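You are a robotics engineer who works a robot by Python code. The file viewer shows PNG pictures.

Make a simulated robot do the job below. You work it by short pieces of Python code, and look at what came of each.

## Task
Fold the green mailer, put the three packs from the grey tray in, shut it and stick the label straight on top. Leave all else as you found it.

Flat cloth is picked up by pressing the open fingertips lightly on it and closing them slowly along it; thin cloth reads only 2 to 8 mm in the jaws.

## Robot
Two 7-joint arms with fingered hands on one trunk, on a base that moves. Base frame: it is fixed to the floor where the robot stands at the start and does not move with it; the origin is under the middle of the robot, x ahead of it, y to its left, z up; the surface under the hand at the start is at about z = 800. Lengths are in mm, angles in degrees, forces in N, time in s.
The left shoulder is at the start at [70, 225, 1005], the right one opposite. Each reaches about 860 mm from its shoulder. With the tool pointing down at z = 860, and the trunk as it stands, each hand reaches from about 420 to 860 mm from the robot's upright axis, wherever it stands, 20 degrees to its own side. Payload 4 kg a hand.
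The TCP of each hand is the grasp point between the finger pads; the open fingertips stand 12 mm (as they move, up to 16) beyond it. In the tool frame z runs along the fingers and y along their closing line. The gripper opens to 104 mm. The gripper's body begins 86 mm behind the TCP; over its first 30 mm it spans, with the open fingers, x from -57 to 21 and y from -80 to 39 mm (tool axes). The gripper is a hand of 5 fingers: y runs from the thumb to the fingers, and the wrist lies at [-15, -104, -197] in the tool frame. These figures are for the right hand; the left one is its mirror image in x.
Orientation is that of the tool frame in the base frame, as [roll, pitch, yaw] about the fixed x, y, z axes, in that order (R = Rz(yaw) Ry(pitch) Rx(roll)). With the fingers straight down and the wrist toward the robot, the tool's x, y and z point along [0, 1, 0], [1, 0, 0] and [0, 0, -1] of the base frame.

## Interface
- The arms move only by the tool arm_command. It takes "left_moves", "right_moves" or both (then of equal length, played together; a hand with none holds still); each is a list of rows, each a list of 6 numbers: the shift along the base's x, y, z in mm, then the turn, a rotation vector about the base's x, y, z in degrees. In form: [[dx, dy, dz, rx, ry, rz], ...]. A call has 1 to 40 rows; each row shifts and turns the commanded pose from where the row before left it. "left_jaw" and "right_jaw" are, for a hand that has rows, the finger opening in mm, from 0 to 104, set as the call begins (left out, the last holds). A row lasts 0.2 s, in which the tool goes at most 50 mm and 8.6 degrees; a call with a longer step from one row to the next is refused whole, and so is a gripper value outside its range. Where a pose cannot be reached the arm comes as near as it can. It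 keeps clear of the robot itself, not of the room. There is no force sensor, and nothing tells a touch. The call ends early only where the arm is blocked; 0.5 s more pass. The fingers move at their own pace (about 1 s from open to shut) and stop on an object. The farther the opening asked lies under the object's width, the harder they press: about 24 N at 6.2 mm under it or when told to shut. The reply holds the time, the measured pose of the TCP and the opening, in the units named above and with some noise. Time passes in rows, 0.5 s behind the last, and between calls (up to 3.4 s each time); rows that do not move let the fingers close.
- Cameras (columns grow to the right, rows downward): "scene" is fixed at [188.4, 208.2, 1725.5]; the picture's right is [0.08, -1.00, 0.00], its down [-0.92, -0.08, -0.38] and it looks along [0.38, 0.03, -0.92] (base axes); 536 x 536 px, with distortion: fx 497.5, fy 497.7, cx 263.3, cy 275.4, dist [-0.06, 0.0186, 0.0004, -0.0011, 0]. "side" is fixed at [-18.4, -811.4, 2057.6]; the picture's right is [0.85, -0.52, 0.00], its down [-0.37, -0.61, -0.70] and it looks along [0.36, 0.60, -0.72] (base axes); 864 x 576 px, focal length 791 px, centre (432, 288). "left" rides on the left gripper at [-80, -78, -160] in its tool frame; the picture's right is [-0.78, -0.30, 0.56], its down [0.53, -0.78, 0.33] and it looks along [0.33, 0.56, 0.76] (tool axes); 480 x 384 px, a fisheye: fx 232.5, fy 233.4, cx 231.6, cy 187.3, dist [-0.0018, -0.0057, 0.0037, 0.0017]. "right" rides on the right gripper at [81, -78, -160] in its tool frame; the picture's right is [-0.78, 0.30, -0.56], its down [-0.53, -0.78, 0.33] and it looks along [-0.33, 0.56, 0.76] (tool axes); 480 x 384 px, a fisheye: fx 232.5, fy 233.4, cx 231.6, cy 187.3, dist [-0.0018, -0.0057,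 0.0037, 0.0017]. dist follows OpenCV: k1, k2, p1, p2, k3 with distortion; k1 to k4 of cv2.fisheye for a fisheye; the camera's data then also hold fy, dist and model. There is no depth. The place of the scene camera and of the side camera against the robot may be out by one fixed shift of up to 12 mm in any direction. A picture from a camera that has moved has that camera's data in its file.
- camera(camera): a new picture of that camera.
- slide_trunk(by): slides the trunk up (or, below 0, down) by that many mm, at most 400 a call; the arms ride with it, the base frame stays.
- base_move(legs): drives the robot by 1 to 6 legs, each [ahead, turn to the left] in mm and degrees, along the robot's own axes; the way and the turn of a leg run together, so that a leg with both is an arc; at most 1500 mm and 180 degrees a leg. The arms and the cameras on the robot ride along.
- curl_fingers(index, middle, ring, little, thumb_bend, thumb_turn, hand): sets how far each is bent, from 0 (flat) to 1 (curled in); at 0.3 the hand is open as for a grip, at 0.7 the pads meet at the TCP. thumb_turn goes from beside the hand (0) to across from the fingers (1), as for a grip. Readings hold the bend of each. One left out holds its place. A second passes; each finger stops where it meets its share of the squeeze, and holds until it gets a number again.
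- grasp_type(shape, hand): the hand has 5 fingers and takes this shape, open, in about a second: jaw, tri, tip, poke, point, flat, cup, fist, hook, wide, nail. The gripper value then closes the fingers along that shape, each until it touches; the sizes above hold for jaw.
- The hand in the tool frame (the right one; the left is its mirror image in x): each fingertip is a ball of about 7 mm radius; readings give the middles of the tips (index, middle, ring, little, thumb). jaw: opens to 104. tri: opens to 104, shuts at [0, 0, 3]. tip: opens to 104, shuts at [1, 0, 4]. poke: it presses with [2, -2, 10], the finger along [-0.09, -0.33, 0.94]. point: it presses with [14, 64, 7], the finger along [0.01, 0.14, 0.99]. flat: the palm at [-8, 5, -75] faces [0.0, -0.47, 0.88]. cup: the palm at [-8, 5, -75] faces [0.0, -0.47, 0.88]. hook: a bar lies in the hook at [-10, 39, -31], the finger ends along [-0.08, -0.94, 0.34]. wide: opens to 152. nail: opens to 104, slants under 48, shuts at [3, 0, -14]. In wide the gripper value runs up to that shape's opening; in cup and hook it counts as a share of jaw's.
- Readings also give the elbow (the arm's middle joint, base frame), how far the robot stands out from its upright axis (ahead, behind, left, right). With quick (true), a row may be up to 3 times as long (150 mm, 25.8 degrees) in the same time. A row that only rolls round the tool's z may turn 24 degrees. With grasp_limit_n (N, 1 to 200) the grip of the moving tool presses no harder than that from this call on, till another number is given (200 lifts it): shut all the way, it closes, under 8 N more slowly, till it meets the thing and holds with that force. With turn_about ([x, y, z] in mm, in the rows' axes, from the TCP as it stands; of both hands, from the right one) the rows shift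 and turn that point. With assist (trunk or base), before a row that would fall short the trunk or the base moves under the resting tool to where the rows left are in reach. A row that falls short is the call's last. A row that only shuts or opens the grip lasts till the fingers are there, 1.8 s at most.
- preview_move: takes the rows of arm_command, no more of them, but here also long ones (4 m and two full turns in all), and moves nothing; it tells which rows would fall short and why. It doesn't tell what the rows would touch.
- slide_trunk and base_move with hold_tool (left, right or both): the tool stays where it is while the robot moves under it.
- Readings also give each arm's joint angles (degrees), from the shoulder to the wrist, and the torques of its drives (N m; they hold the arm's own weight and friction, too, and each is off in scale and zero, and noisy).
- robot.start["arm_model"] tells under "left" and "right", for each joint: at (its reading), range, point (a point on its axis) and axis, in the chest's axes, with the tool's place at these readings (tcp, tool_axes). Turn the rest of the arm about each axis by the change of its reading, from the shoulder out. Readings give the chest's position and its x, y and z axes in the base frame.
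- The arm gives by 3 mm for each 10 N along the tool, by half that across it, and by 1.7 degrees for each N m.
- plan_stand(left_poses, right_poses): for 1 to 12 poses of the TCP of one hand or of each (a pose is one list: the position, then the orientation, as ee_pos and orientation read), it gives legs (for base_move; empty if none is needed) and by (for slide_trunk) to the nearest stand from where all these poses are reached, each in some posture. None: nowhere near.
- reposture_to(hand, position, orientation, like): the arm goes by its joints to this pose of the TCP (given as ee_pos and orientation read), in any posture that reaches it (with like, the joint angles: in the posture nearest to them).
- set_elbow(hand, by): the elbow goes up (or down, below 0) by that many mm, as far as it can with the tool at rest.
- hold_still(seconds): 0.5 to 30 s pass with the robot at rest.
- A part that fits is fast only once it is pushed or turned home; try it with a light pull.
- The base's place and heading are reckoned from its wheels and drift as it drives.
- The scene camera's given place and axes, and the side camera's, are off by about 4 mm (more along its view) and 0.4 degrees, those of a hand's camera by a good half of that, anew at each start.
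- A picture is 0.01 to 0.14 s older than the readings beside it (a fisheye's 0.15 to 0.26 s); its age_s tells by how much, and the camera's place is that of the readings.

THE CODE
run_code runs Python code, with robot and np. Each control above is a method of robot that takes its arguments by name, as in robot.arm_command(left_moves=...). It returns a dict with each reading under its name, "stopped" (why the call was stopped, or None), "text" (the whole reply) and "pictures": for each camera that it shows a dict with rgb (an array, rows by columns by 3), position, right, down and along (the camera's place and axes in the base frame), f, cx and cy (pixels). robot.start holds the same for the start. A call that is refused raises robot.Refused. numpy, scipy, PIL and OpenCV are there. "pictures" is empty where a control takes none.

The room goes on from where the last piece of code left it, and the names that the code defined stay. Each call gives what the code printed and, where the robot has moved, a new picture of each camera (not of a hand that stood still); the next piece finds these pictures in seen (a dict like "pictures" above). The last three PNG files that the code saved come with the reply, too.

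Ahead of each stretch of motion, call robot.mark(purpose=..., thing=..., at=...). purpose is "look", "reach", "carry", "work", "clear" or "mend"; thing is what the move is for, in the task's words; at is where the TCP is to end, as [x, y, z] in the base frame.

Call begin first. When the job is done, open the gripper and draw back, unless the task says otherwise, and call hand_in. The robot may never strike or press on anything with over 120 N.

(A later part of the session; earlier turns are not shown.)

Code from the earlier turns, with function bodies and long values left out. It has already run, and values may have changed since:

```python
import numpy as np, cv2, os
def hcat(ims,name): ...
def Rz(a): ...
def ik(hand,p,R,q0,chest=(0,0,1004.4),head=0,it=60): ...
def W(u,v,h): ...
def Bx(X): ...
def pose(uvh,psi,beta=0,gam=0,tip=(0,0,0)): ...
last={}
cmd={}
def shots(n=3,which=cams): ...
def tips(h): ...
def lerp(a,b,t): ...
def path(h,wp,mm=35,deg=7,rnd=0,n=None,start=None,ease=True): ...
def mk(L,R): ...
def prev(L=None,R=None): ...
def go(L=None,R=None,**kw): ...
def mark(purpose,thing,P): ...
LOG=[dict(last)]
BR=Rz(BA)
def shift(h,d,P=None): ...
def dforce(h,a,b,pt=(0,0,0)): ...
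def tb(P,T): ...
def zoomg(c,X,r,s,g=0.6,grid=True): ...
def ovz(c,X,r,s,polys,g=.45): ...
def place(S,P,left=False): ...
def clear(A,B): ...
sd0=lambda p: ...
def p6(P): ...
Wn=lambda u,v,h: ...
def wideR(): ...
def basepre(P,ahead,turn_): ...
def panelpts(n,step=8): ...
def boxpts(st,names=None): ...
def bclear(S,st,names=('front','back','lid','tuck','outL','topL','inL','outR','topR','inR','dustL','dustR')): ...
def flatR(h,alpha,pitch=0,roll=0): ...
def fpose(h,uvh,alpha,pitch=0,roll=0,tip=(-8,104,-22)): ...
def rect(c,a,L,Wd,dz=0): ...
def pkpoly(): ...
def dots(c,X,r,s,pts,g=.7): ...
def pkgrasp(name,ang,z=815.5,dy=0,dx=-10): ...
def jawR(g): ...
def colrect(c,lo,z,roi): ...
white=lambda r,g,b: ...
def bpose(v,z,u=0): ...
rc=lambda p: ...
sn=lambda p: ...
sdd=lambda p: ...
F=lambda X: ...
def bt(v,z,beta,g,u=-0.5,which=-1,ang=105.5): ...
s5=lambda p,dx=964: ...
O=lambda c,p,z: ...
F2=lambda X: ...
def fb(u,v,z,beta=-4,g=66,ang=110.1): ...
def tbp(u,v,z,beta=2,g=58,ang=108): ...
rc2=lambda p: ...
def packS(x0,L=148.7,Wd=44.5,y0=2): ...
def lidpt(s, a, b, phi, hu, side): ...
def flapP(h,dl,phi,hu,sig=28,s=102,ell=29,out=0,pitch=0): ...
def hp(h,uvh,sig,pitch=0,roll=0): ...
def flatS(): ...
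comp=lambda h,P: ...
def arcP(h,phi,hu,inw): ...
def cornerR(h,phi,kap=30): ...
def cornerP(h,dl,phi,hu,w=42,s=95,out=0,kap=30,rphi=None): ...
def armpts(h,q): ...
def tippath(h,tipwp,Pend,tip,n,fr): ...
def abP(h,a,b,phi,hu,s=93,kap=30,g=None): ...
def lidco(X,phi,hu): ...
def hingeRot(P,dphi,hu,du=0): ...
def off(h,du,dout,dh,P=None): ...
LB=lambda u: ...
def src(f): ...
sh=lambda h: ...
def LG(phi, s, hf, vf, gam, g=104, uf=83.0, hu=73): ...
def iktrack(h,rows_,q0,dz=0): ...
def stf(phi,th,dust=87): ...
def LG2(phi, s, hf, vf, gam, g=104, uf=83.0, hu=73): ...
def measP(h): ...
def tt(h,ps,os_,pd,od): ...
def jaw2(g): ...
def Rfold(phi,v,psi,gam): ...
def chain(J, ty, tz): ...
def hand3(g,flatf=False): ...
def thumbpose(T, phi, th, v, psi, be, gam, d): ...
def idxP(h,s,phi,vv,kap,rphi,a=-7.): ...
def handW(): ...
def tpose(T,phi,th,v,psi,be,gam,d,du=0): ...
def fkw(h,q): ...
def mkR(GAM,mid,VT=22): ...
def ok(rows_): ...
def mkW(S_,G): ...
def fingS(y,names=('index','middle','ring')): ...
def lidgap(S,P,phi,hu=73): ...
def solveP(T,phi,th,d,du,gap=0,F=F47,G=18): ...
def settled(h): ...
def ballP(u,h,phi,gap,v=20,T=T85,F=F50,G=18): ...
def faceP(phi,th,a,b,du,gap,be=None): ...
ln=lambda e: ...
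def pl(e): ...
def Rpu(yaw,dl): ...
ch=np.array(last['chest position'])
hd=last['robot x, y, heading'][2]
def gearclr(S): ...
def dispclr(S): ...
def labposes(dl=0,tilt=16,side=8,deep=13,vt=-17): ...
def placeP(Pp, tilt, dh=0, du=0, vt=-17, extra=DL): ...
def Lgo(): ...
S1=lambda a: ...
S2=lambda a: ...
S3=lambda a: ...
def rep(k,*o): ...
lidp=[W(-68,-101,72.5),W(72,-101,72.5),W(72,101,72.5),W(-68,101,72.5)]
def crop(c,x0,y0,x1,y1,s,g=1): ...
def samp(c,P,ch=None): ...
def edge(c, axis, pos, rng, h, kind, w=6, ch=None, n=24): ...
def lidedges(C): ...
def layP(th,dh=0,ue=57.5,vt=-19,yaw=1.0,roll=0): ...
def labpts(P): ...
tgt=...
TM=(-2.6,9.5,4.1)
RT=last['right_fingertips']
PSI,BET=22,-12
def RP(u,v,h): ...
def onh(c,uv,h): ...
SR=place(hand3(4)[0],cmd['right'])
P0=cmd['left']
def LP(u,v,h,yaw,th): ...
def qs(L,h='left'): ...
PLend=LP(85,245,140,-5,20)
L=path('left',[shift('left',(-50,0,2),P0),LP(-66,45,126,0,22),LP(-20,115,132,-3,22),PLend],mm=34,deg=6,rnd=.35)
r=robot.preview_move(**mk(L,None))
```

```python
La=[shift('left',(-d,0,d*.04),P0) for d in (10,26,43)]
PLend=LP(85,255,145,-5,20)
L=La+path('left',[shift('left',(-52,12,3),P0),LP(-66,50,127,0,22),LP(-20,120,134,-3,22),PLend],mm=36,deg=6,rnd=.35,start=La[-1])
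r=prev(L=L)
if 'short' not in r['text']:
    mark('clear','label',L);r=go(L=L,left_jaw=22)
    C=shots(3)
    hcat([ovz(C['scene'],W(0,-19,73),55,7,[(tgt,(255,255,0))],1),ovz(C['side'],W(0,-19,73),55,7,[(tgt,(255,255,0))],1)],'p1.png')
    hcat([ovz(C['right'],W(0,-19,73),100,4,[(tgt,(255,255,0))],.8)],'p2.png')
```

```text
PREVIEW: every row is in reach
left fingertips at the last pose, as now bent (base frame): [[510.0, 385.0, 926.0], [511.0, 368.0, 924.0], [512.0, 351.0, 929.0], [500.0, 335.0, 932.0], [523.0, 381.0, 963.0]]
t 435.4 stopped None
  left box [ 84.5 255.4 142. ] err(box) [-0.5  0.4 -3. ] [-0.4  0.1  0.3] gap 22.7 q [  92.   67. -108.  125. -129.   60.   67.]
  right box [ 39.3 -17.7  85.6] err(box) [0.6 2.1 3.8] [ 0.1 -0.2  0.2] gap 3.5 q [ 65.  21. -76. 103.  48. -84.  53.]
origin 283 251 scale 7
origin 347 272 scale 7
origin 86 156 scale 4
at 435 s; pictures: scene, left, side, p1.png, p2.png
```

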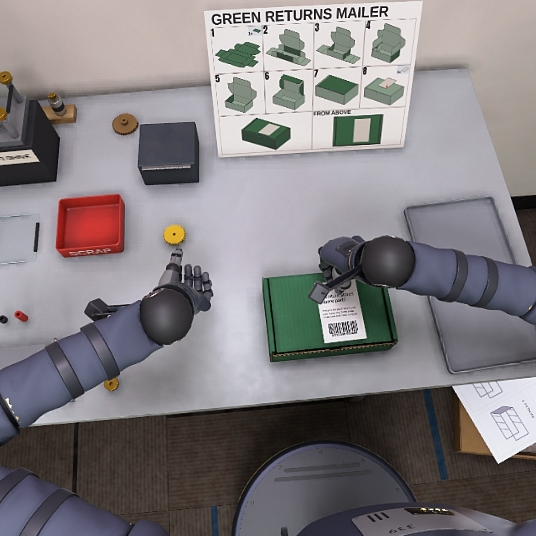

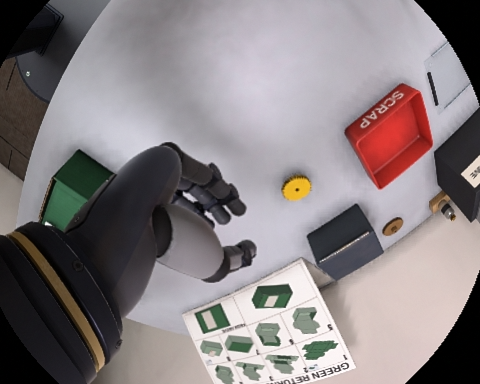

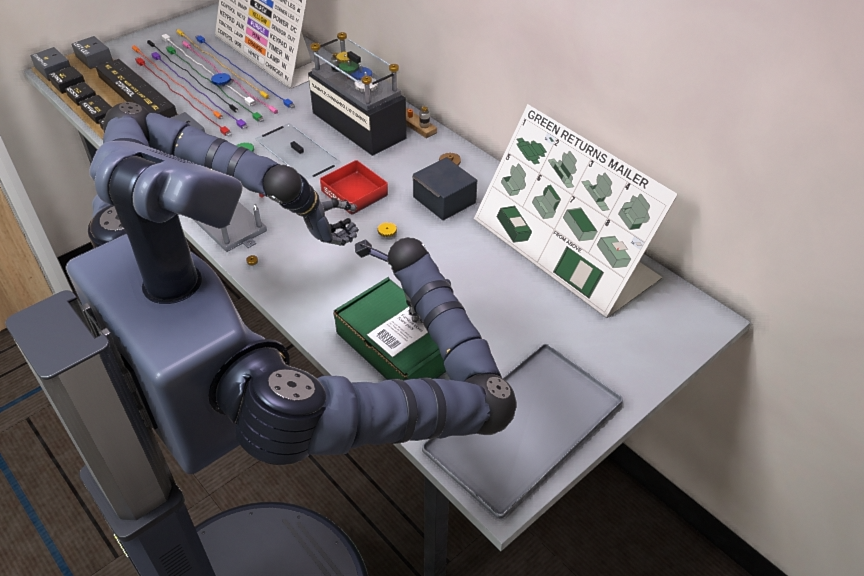

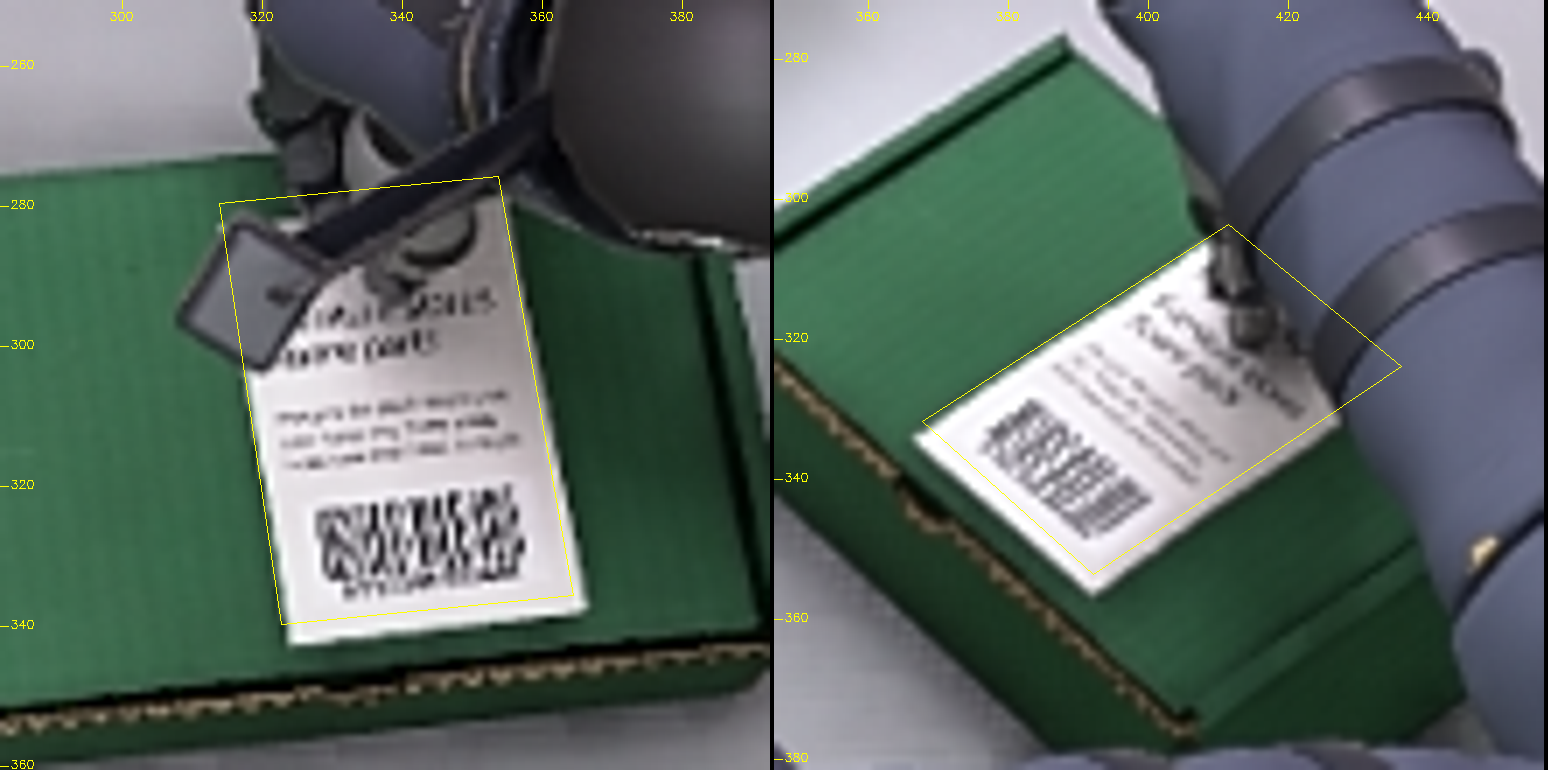

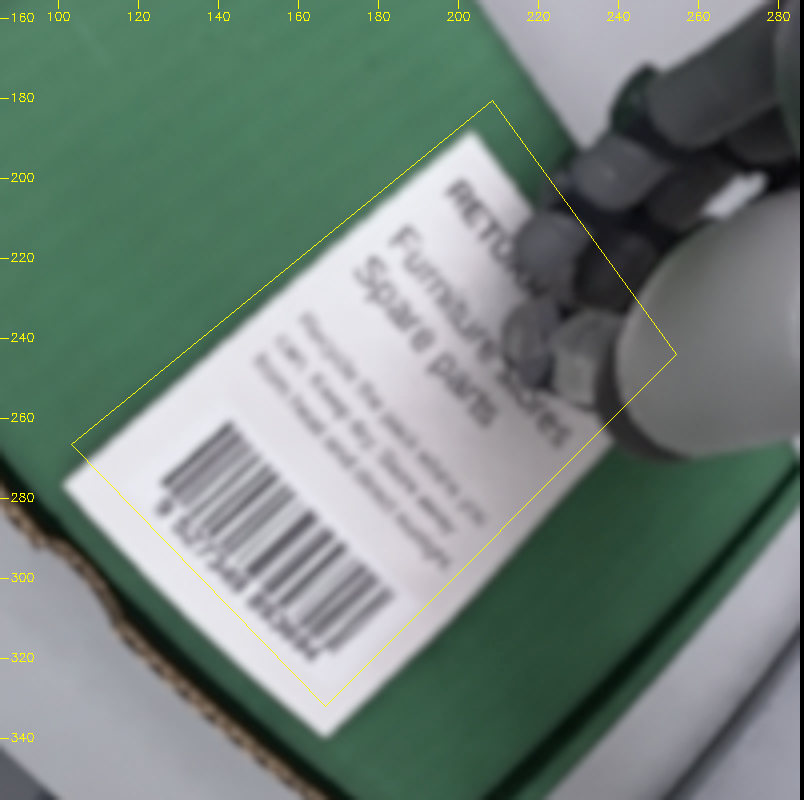

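```python
def labedges(C,ks=('scene','right')):
    for k in ks:
        c=C[k]
        print(k,'L',edge(c,'v',17,(-55,0),73,'down',7,(1,0,1),12),'R',edge(c,'v',-58,(-55,0),73,'up',7,(1,0,1),12),'N',edge(c,'u',-62,(-50,10),73,'up',5,(1,0,1),12))
labedges(C)
R=path('right',[RP(-51,-22,75.8)],mm=20)
r=prev(R=R)
if 'short' not in r['text']:
    mark('work','label',R);r=go(R=R)
    print(np.round([Bx(t) for t in tips('right')],1),dforce('right',LOG[-2],LOG[-1]))
    C=shots(3)
    hcat([ovz(C['scene'],W(0,-10,73),75,5,[(tgt,(255,255,0)),(lidp,(255,0,0))],1),ovz(C['side'],W(0,-10,73),75,5,[(tgt,(255,255,0)),(lidp,(255,0,0))],1)],'p1.png')
    hcat([ovz(C['right'],W(0,-19,73),100,4,[(tgt,(255,255,0))],.8)],'p2.png')
```

```text
scene L {'pos': 17.4, 'ang': 1.25, 'sd': 0.26, 'n': 12} R {'pos': -58.7, 'ang': 1.21, 'sd': 0.16, 'n': 12} N {'pos': -62.7, 'ang': 0.67, 'sd': 0.19, 'n': 12}
right L {'pos': 14.7, 'ang': 1.15, 'sd': 0.03, 'n': 12} R {'pos': -61.4, 'ang': 1.1, 'sd': 0.2, 'n': 12} N {'pos': -63.8, 'ang': 0.92, 'sd': 0.05, 'n': 12}
PREVIEW: every row is in reach
right fingertips at the last pose, as now bent (base frame): [[428.0, 89.0, 878.0], [437.0, 75.0, 878.0], [447.0, 63.0, 882.0], [459.0, 52.0, 894.0], [415.0, 74.0, 883.0]]
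t 437.0 stopped None
  left box [ 84.6 254.8 141.7] err(box) [-0.4 -0.2 -3.3] [-0.4  0.2  0.3] gap 22.7 q [  93.   68. -108.  125. -129.   60.   67.]
  right box [-59.2 -21.4  82.4] err(box) [0.6 1.4 0.6] [-0.1 -0.1  0.2] gap 4.3 q [ 62.  24. -78. 122.  44. -93.  66.]
[[-53.6 -12.9  78.2]
 [-48.3 -28.1  76.8]
 [-40.1 -42.9  80.9]
 [-29.9 -56.4  91.6]
 [-68.3 -25.5  82. ]] (array([-1.4, -0. ,  2.6]), array([-0.53, -0.85,  1.13,  0.93,  0.  , -0.03, -0.02]))
origin 258 232 scale 5
origin 324 250 scale 5
origin 157 85 scale 4
at 437 s; pictures: scene, right, side, p1.png, p2.png
```

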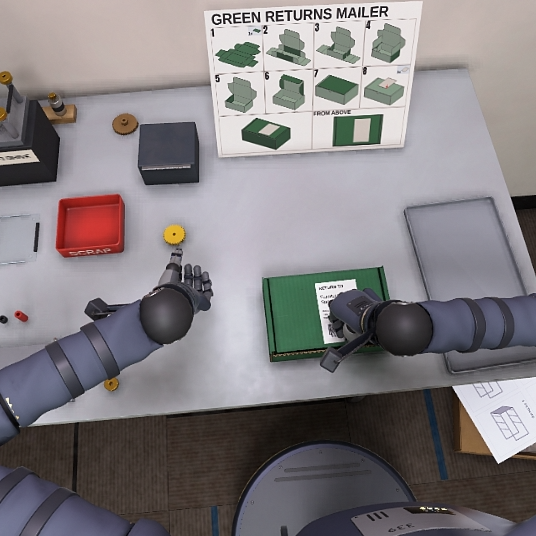

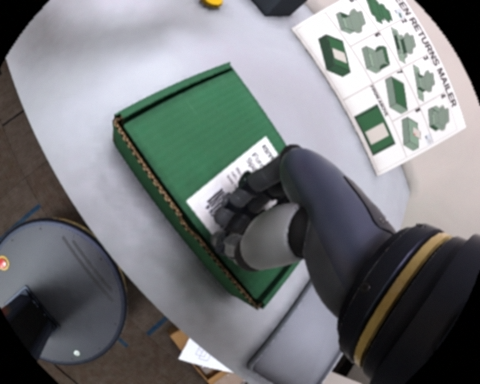

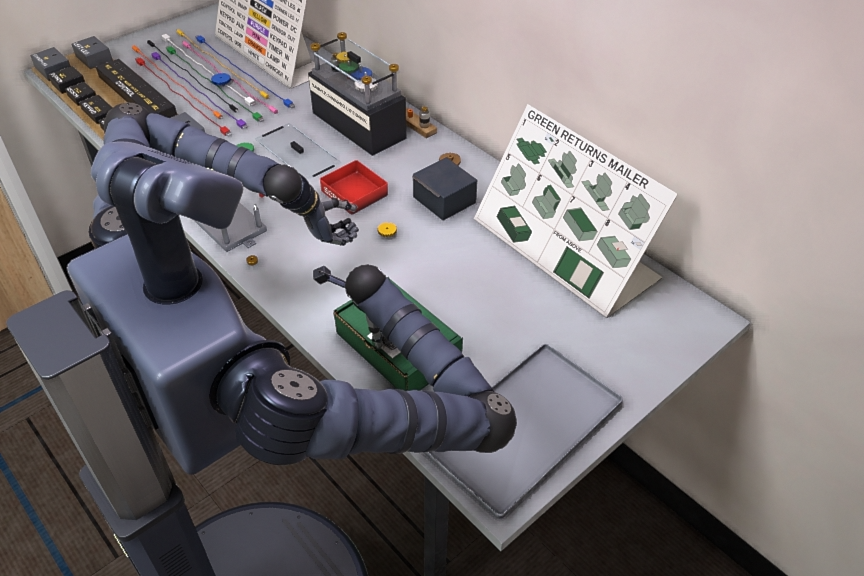

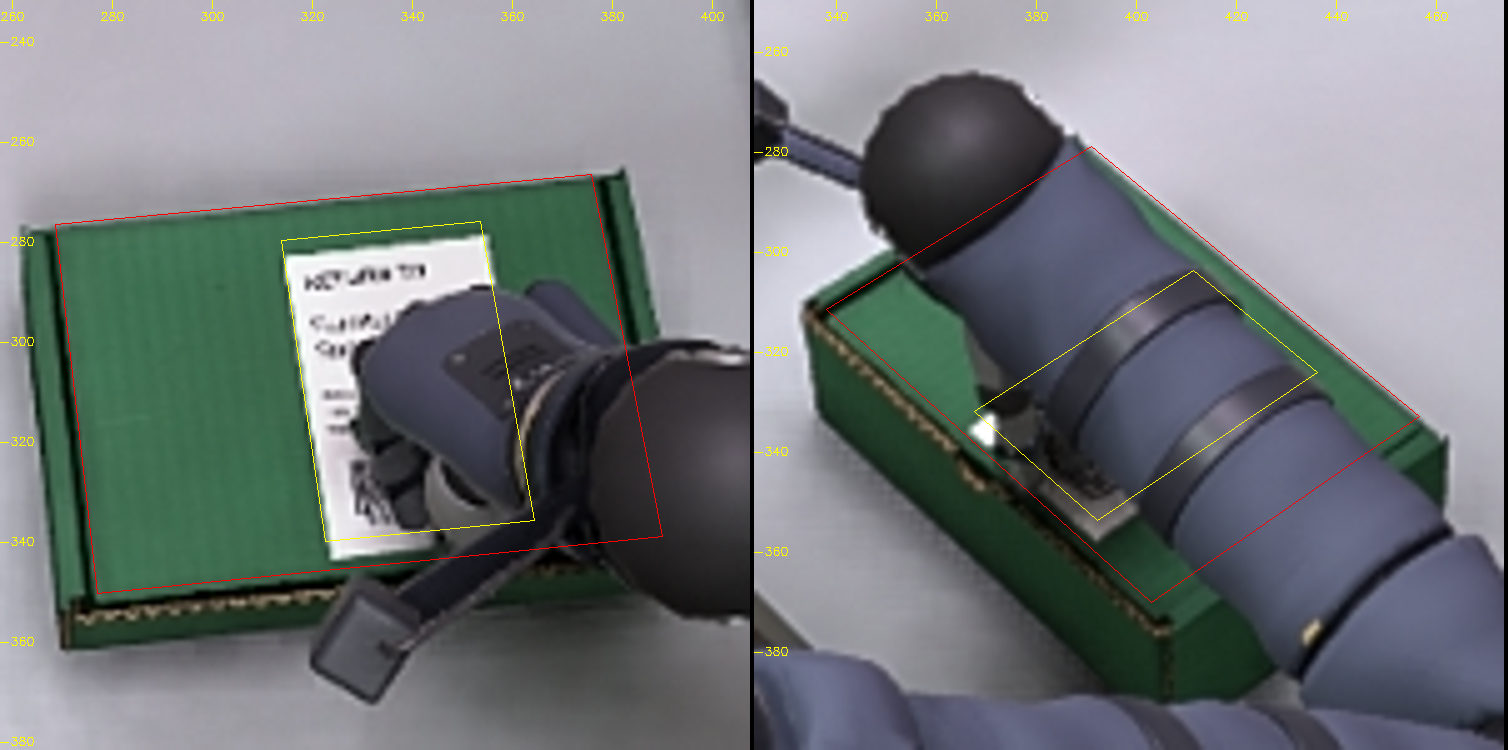

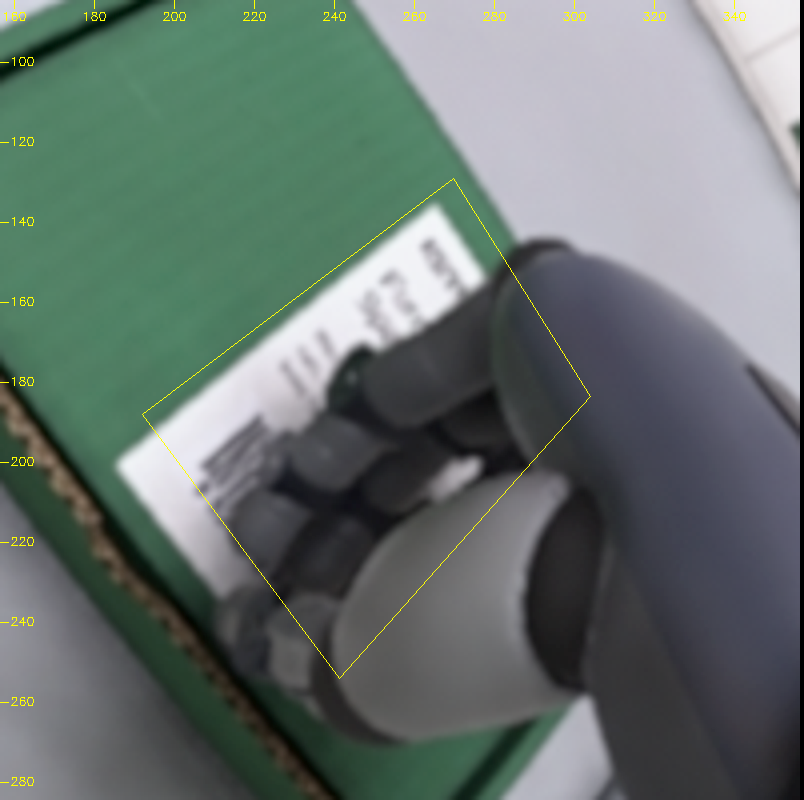

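```python
def RQ(u,v,h,b): return pose((u,v,h),PSI,b,-3,TM)
print(tb(RQ(-51,0,73,-19),RT).tolist(),np.round([Bx(RQ(-51,0,73,-19)[0]+RQ(-51,0,73,-19)[1]@np.array(t))[2] for t in RT],1))
def hh(u): return np.interp(u,[-52,43],[72.8,75.8])
def bb(u): return np.interp(u,[-52,43],[-19,-14])
def Q(u,v): return RQ(u,v,hh(u),bb(u))
R=[lerp(cmd['right'],Q(-52,-12),.6),Q(-52,-8),Q(-52,1)]
R+=[Q(u,1.5) for u in (-40,-20,0,20,35,43)]
R+=[Q(43,v) for v in (-10,-26,-38,-44)]
R+=[Q(u,-45) for u in (33,15,-5,-25,-42,-52)]
R+=[Q(-52,v) for v in (-38,-26)]
r=prev(R=R)
if 'short' not in r['text']:
    mark('work','label',R);r=go(R=R)
    print(np.round([Bx(t) for t in tips('right')],1),dforce('right',LOG[-2],LOG[-1]))
    C=shots(3)
    hcat([ovz(C['scene'],W(0,-10,73),75,5,[(tgt,(255,255,0)),(lidp,(255,0,0))],1),ovz(C['side'],W(0,-10,73),75,5,[(tgt,(255,255,0)),(lidp,(255,0,0))],1)],'p1.png')
    hcat([ovz(C['right'],W(0,-19,73),100,4,[(tgt,(255,255,0))],.8)],'p2.png')
```

```text
[[-55.0, 8.0, 73.0], [-47.0, -8.0, 73.0], [-40.0, -22.0, 78.0], [-29.0, -34.0, 89.0], [-68.0, -4.0, 81.0]] [72.7 73.2 78.5 89.3 80.7]
PREVIEW: every row is in reach
right fingertips at the last pose, as now bent (base frame): [[427.0, 86.0, 876.0], [437.0, 71.0, 876.0], [447.0, 59.0, 880.0], [461.0, 50.0, 892.0], [416.0, 71.0, 883.0]]
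t 441.7 stopped None
  left box [ 84.2 254.7 141.6] err(box) [-0.8 -0.3 -3.4] [-0.4  0.2  0.4] gap 22.7 q [  93.   68. -108.  125. -129.   60.   67.]
  right box [-59.4 -26.1  80.7] err(box) [0.8 0.1 1. ] [-0.  -0.   0.1] gap 4.4 q [ 64.  21. -79. 117.  51. -96.  63.]
[[-55.9 -17.8  74.9]
 [-49.  -33.2  74.7]
 [-40.2 -47.5  79.4]
 [-28.7 -59.9  90.2]
 [-68.4 -30.4  81.6]] (array([ 0.4,  0.2, -1.7]), array([ 0.13,  0.12, -0.74, -0.55,  0.1 ,  0.04,  0.13]))
origin 258 232 scale 5
origin 324 250 scale 5
origin 162 79 scale 4
at 442 s; pictures: scene, right, side, p1.png, p2.png
```

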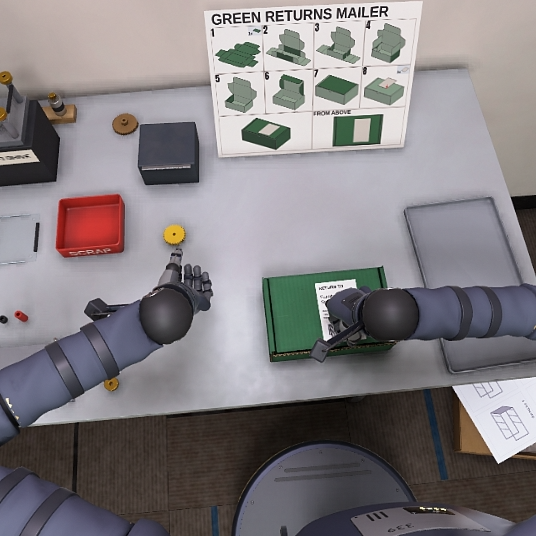

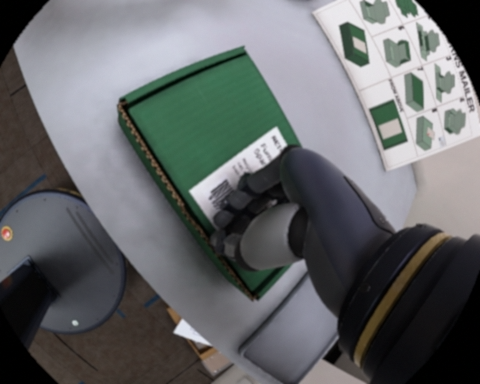

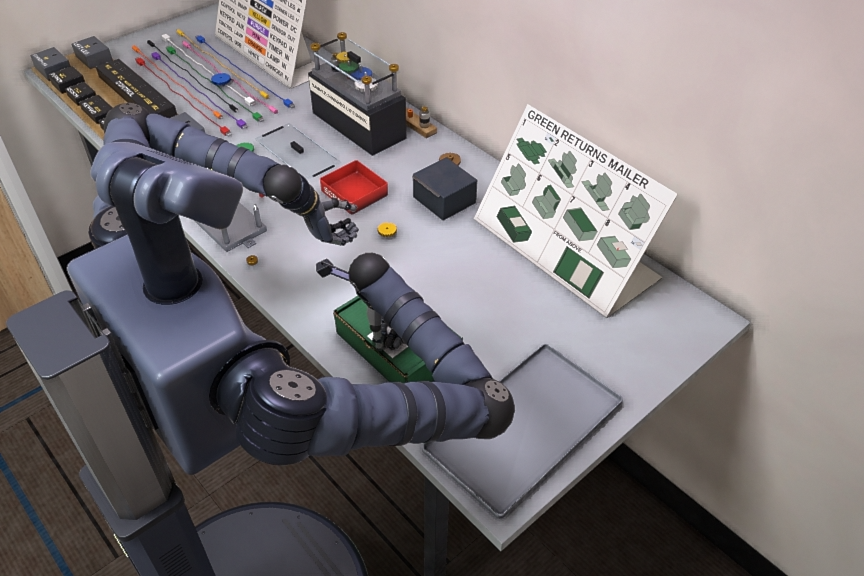

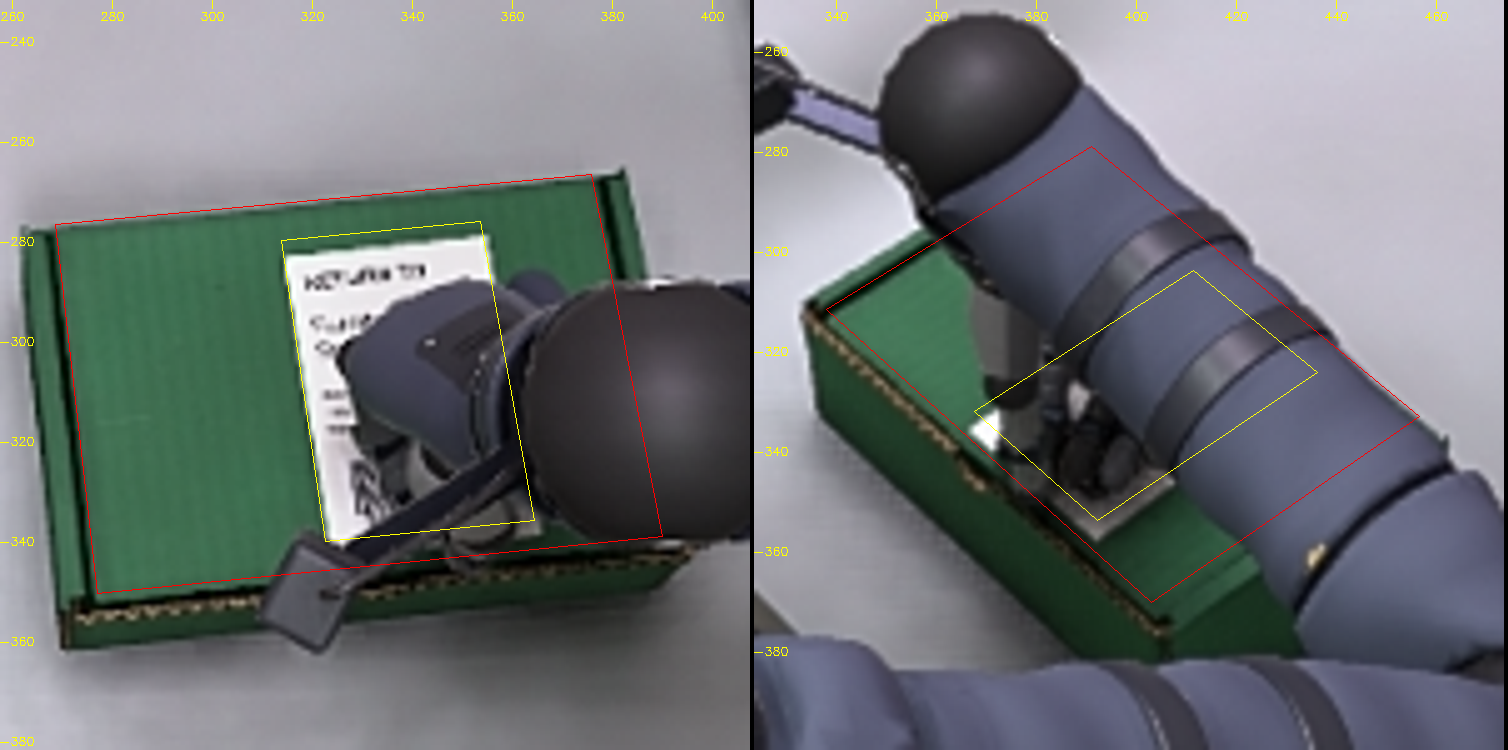

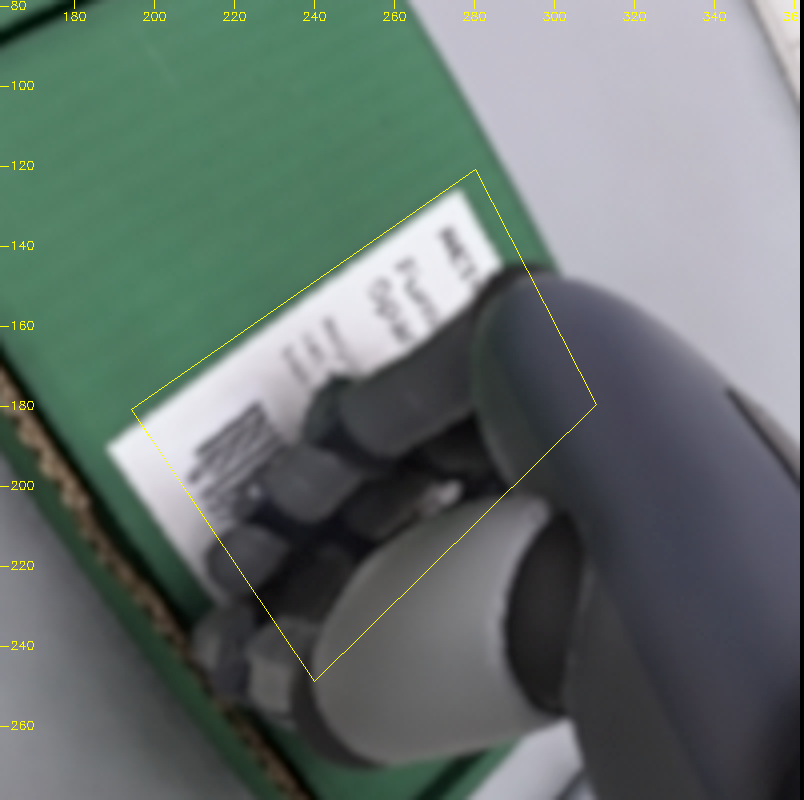

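```python
R=[RQ(-51,-22,70.8,-19),RQ(-50.5,-12,69.8,-19),RQ(-50.5,-3,69.5,-19),RQ(-50.5,1,69.5,-19)]
r=prev(R=R)
if 'short' not in r['text']:
    mark('work','label',R);r=go(R=R)
    print(np.round([Bx(t) for t in tips('right')],1),dforce('right',LOG[-2],LOG[-1]))
    C=shots(3)
    hcat([ovz(C['scene'],W(0,-10,73),75,5,[(tgt,(255,255,0)),(lidp,(255,0,0))],1),ovz(C['side'],W(0,-10,73),75,5,[(tgt,(255,255,0)),(lidp,(255,0,0))],1)],'p1.png')
```

```text
PREVIEW: every row is in reach
right fingertips at the last pose, as now bent (base frame): [[423.0, 112.0, 873.0], [433.0, 98.0, 873.0], [444.0, 86.0, 877.0], [457.0, 76.0, 889.0], [412.0, 98.0, 879.0]]
t 443.0 stopped None
  left box [ 84.  254.1 141.7] err(box) [-1.  -0.9 -3.3] [-0.3  0.2  0.4] gap 22.7 q [  93.   68. -108.  125. -129.   60.   67.]
  right box [-58.4  -2.1  80.1] err(box) [ 0.2 -2.8  3.7] [ 0.  -0.2  0.2] gap 2.3 q [ 64.  17. -79. 113.  50. -97.  64.]
[[-56.9   4.8  74.7]
 [-47.9  -9.7  74.1]
 [-39.1 -23.4  78.8]
 [-27.7 -35.8  89.6]
 [-67.5  -6.4  81. ]] (array([ 0.3,  4.2, -9.2]), array([-3.  , -1.08, -2.22, -0.94,  0.21,  0.71,  0.05]))
origin 258 232 scale 5
origin 324 250 scale 5
at 443 s; pictures: scene, right, side, p1.png
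```

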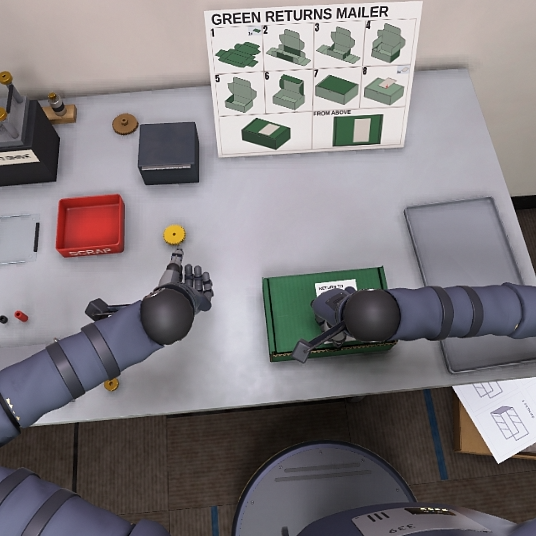

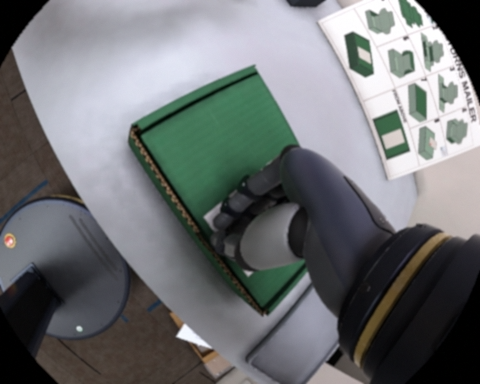

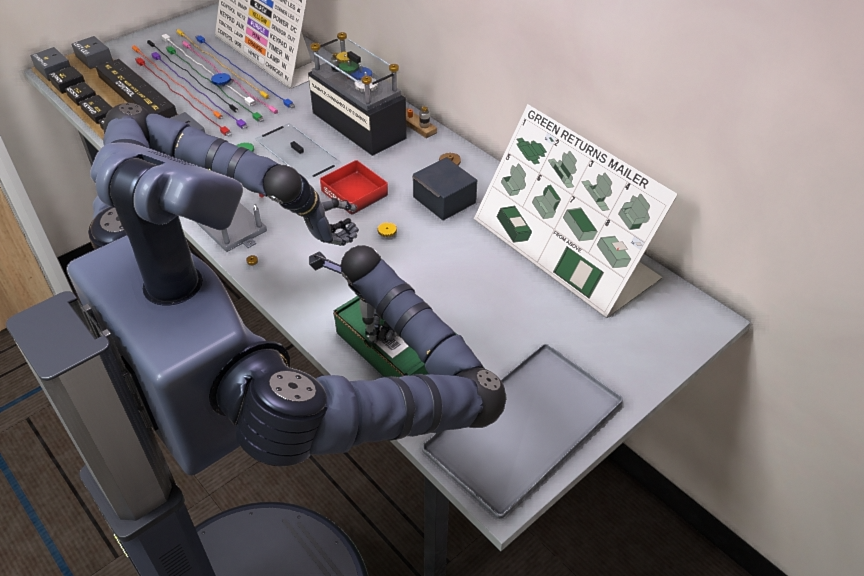

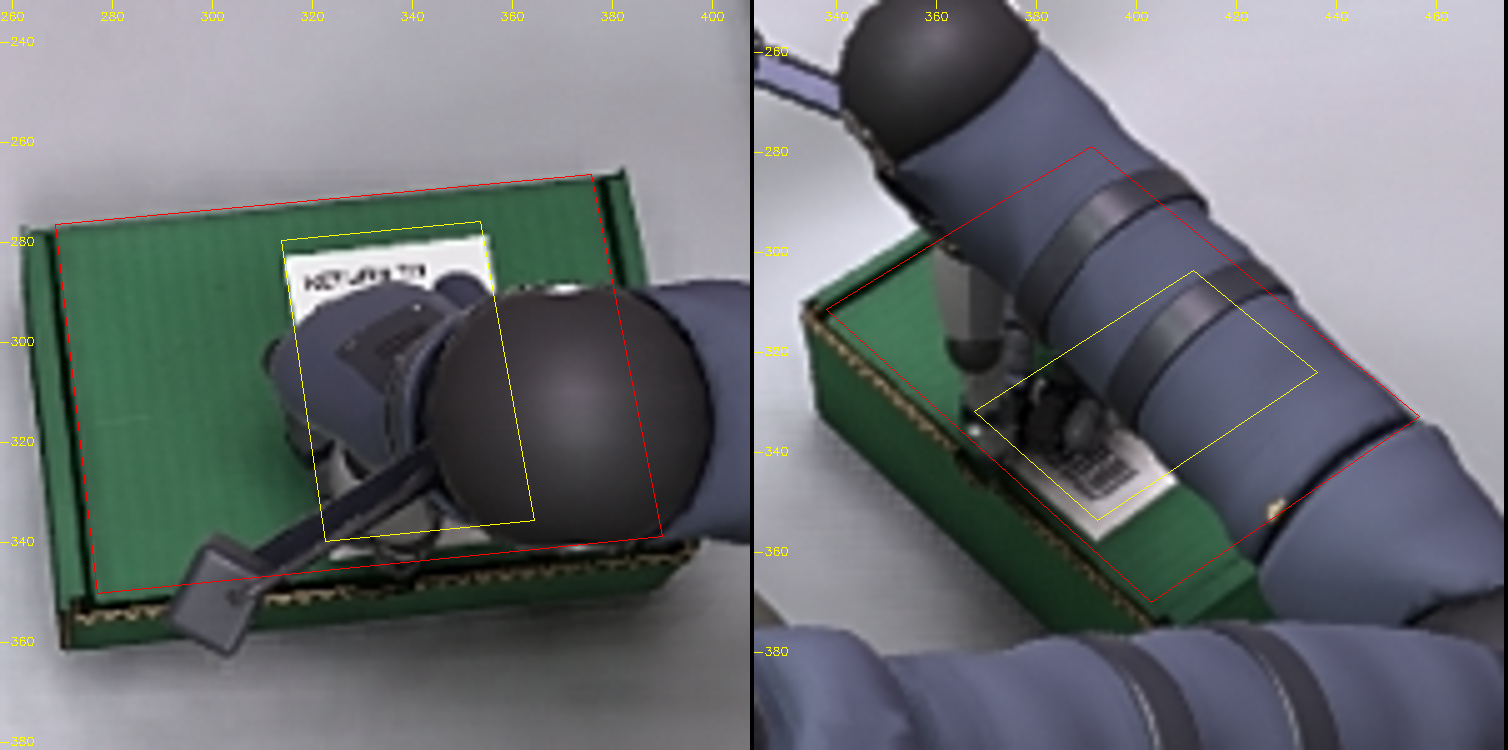

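```python
def Q2(u,v): return RQ(u,v,74.5+(u+52)*5.8/124-4.2,-19)
R=[Q2(-38,2),Q2(-24,0),Q2(-20,-14),Q2(-20,-32),Q2(-26,-44),Q2(-41,-46),Q2(-52,-45)]
R+=[RQ(-52,-46,79,-19),RQ(-50,-52,95,-18),RQ(-47,-66,115,-16)]
r=prev(R=R)
if 'short' not in r['text']:
    mark('work','label',R);r=go(R=R)
    C=shots(3)
    hcat([ovz(C['scene'],W(0,-10,73),75,5,[(tgt,(255,255,0)),(lidp,(255,0,0))],1),ovz(C['side'],W(0,-10,73),75,5,[(tgt,(255,255,0)),(lidp,(255,0,0))],1)],'p1.png')
    hcat([zoomg(C['right'],W(-10,0,73),100,5,.8)],'p2.png')
```

```text
PREVIEW: every row is in reach
right fingertips at the last pose, as now bent (base frame): [[436.0, 45.0, 920.0], [448.0, 32.0, 919.0], [459.0, 21.0, 923.0], [472.0, 11.0, 935.0], [427.0, 32.0, 924.0]]
t 445.5 stopped None
  left box [ 83.9 255.2 141.5] err(box) [-1.1  0.2 -3.5] [-0.3  0.2  0.4] gap 22.7 q [  93.   68. -108.  125. -129.   60.   67.]
  right box [-57.  -66.8 123.6] err(box) [-1.5 -0.4  2.2] [-0.   0.1 -0.1] gap 3.5 q [ 66.  29. -74. 124.  55. -98.  62.]
origin 258 232 scale 5
origin 324 250 scale 5
origin 99 45 scale 5
at 445 s; pictures: scene, right, side, p1.png, p2.png
```

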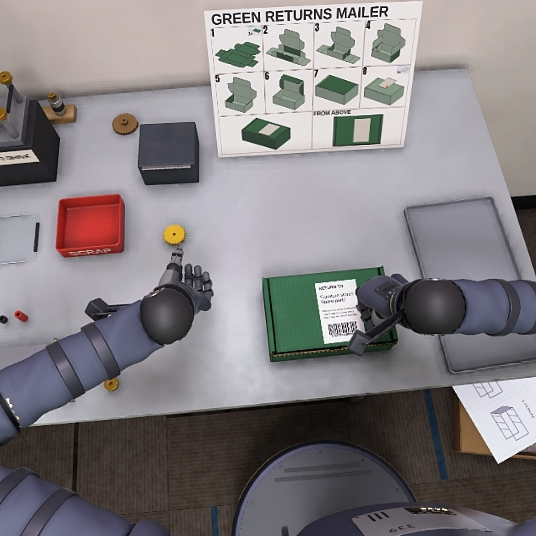

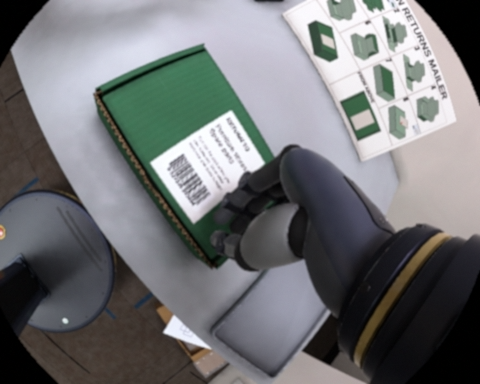

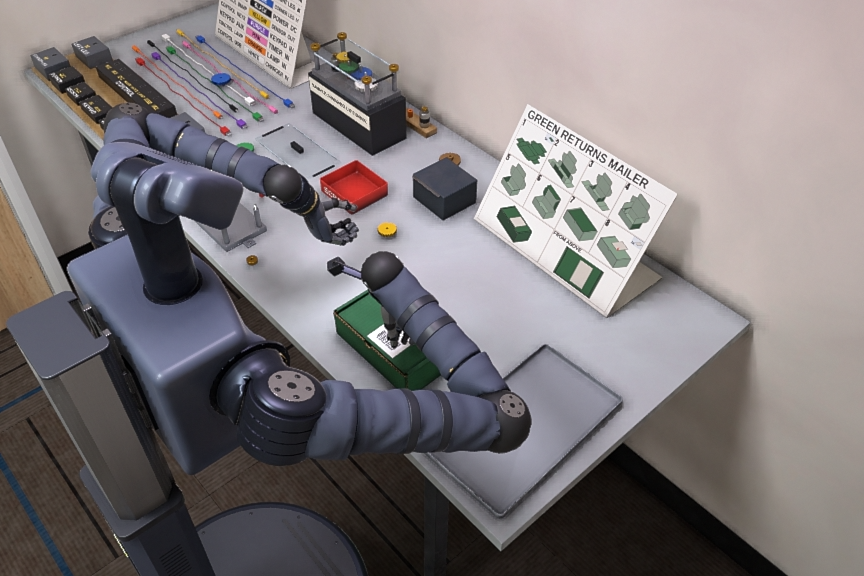

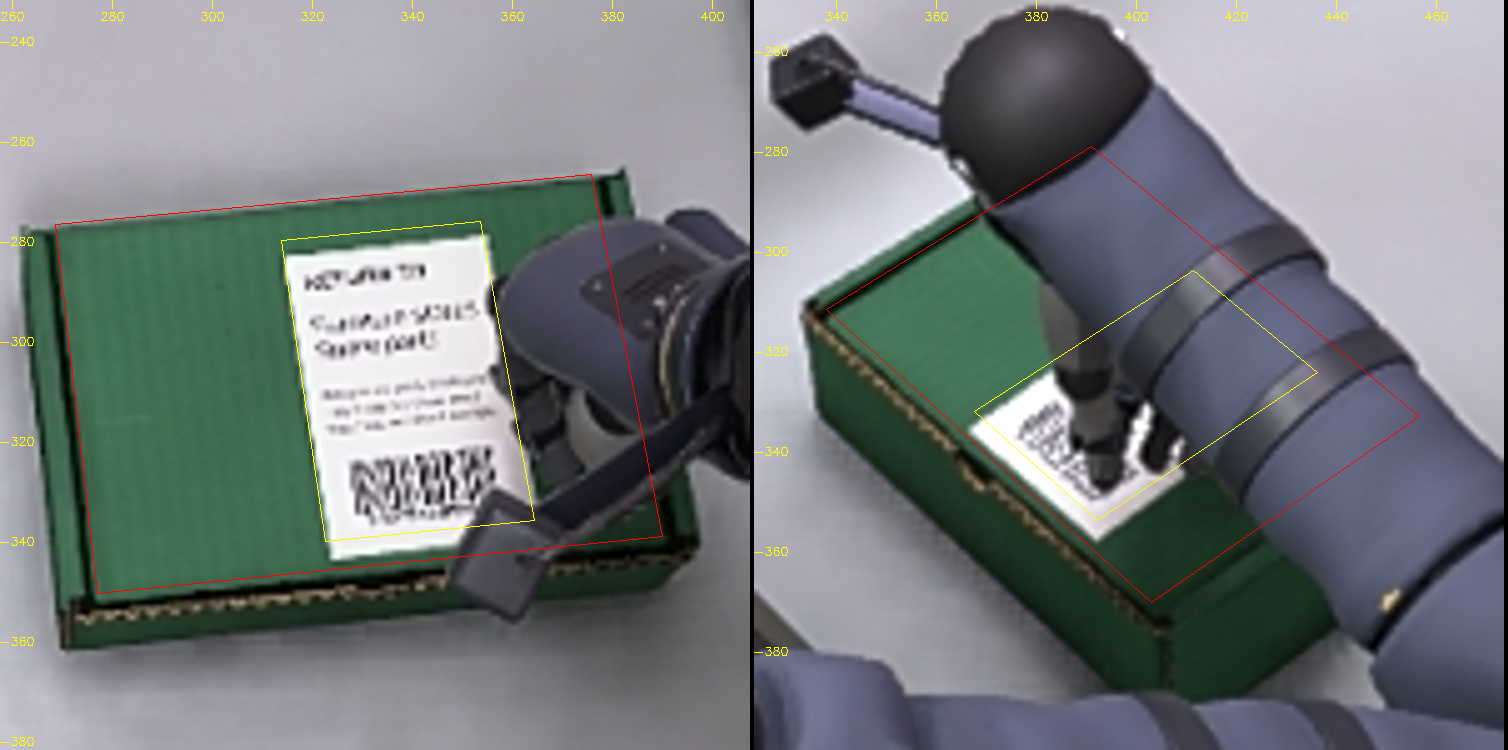

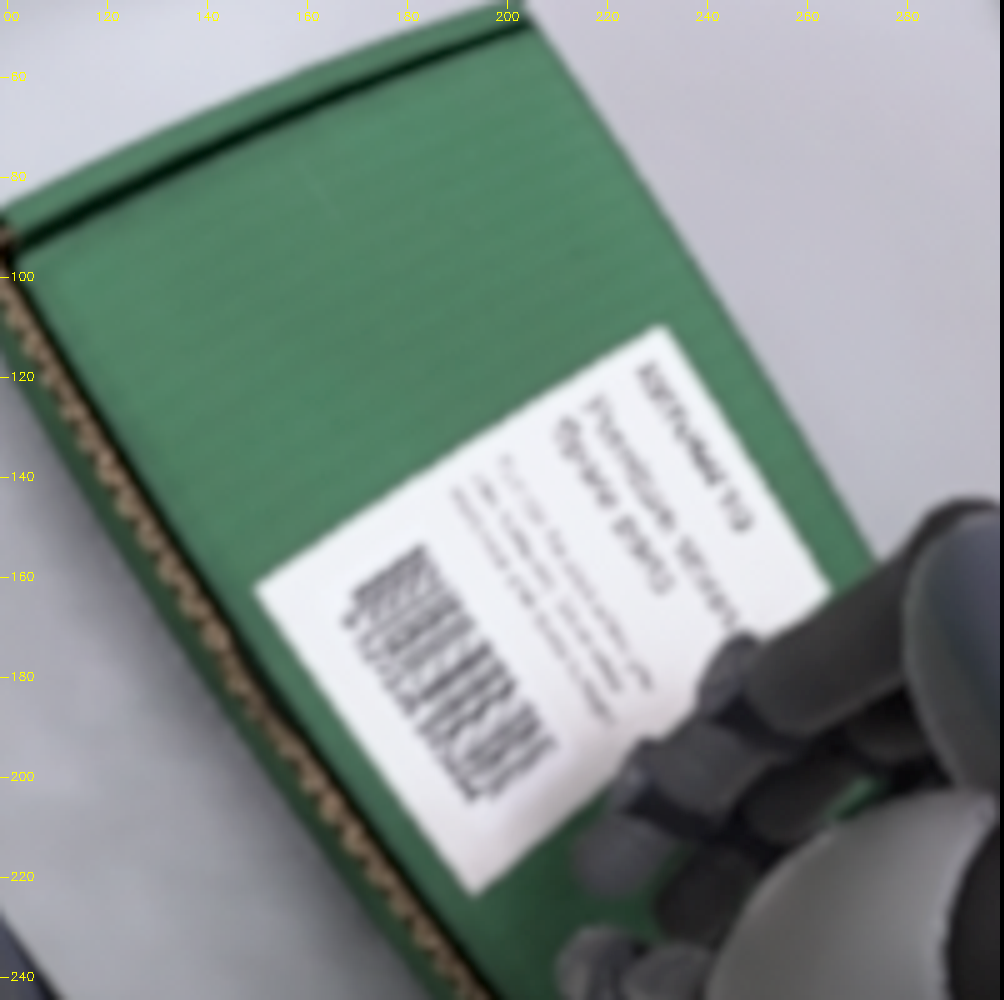

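```python
R=path('right',[pose((10,-250,185),38,-2,0)],mm=36,deg=6)
L=path('left',[shift('left',(-10,15,45))],n=len(R))
r=prev(L=L,R=R)
if 'short' not in r['text']:
    mark('clear','green mailer',R);r=go(L=L,R=R,left_jaw=104,right_jaw=104)
    C=shots(4)
    lidedges(C);labedges(C,('scene','side','right'))
    print('far',edge(C['scene'],'u',51,(-50,10),73,'down',5,(1,0,1),12))
    hcat([zoomg(C['scene'],W(0,0,60),80,5,.8),zoomg(C['side'],W(0,0,50),80,5,.7)],'p1.png')
    hcat([zoomg(C['right'],W(0,0,60),80,6,.7)],'p2.png')
```

```text
PREVIEW: every row is in reach
left fingertips at the last pose, as now bent (base frame): [[498.0, 398.0, 973.0], [500.0, 381.0, 973.0], [499.0, 364.0, 974.0], [488.0, 348.0, 977.0], [511.0, 393.0, 1008.0]]
right fingertips at the last pose, as now bent (base frame): [[536.0, -120.0, 983.0], [549.0, -130.0, 983.0], [561.0, -141.0, 987.0], [575.0, -149.0, 999.0], [528.0, -138.0, 985.0]]
t 448.1 stopped None
  left box [ 75.3 270.1 190.1] err(box) [0.3 0.1 0.1] [-0.4  0.2  0.2] gap 103.0 q [  98.   72. -104.  128. -121.   64.   60.]
  right box [   9.7 -248.5  185.4] err(box) [-0.3  1.5  0.4] [-0.2  0.1 -0. ] gap 103.4 q [ 63.  68. -58. 122.  78. -67.  13.]
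scene
 far  {'pos': 71.0, 'ang': 0.08, 'sd': 0.21, 'n': 23}
 gapL {'pos': 103.7, 'ang': 0.02, 'sd': 0.14, 'n': 24}
 gapR {'pos': -104.4, 'ang': -0.22, 'sd': 0.11, 'n': 23}
 near {'pos': -71.5, 'ang': 0.08, 'sd': 0.29, 'n': 24}
side
 far  {'pos': 70.7, 'ang': 0.16, 'sd': 0.12, 'n': 24}
 gapL {'pos': 101.5, 'ang': 1.0, 'sd': 0.09, 'n': 24}
 gapR {'pos': -106.8, 'ang': 0.43, 'sd': 0.11, 'n': 22}
 near {'pos': -72.6, 'ang': 0.01, 'sd': 0.18, 'n': 21}
right
 far  {'pos': 70.6, 'ang': 0.12, 'sd': 0.1, 'n': 24}
 gapL {'pos': 98.7, 'ang': 0.85, 'sd': 0.09, 'n': 24}
 gapR {'pos': -108.1, 'ang': 0.51, 'sd': 0.09, 'n': 24}
 near {'pos': -70.7, 'ang': -0.12, 'sd': 0.11, 'n': 22}
scene L {'pos': 17.9, 'ang': 0.81, 'sd': 0.19, 'n': 12} R {'pos': -58.1, 'ang': 0.72, 'sd': 0.22, 'n': 12} N {'pos': -63.9, 'ang': 0.63, 'sd': 0.09, 'n': 11}
side L {'pos': 14.0, 'ang': 2.41, 'sd': 0.17, 'n': 12} R {'pos': -63.1, 'ang': 2.24, 'sd': 0.17, 'n': 12} N {'pos': -65.4, 'ang': 0.9, 'sd': 0.14, 'n': 12}
right L {'pos': 11.3, 'ang': 1.78, 'sd': 0.09, 'n': 12} R {'pos': -64.3, 'ang': 0.93, 'sd': 0.1, 'n': 12} N {'pos': -63.0, 'ang': 0.96, 'sd': 0.05, 'n': 11}
far {'pos': 51.0, 'ang': 0.37, 'sd': 0.24, 'n': 12}
origin 247 230 scale 5
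origin 316 249 scale 5
origin 29 6 scale 6
at 448 s; pictures: scene, right, left, side, p1.png, p2.png
```

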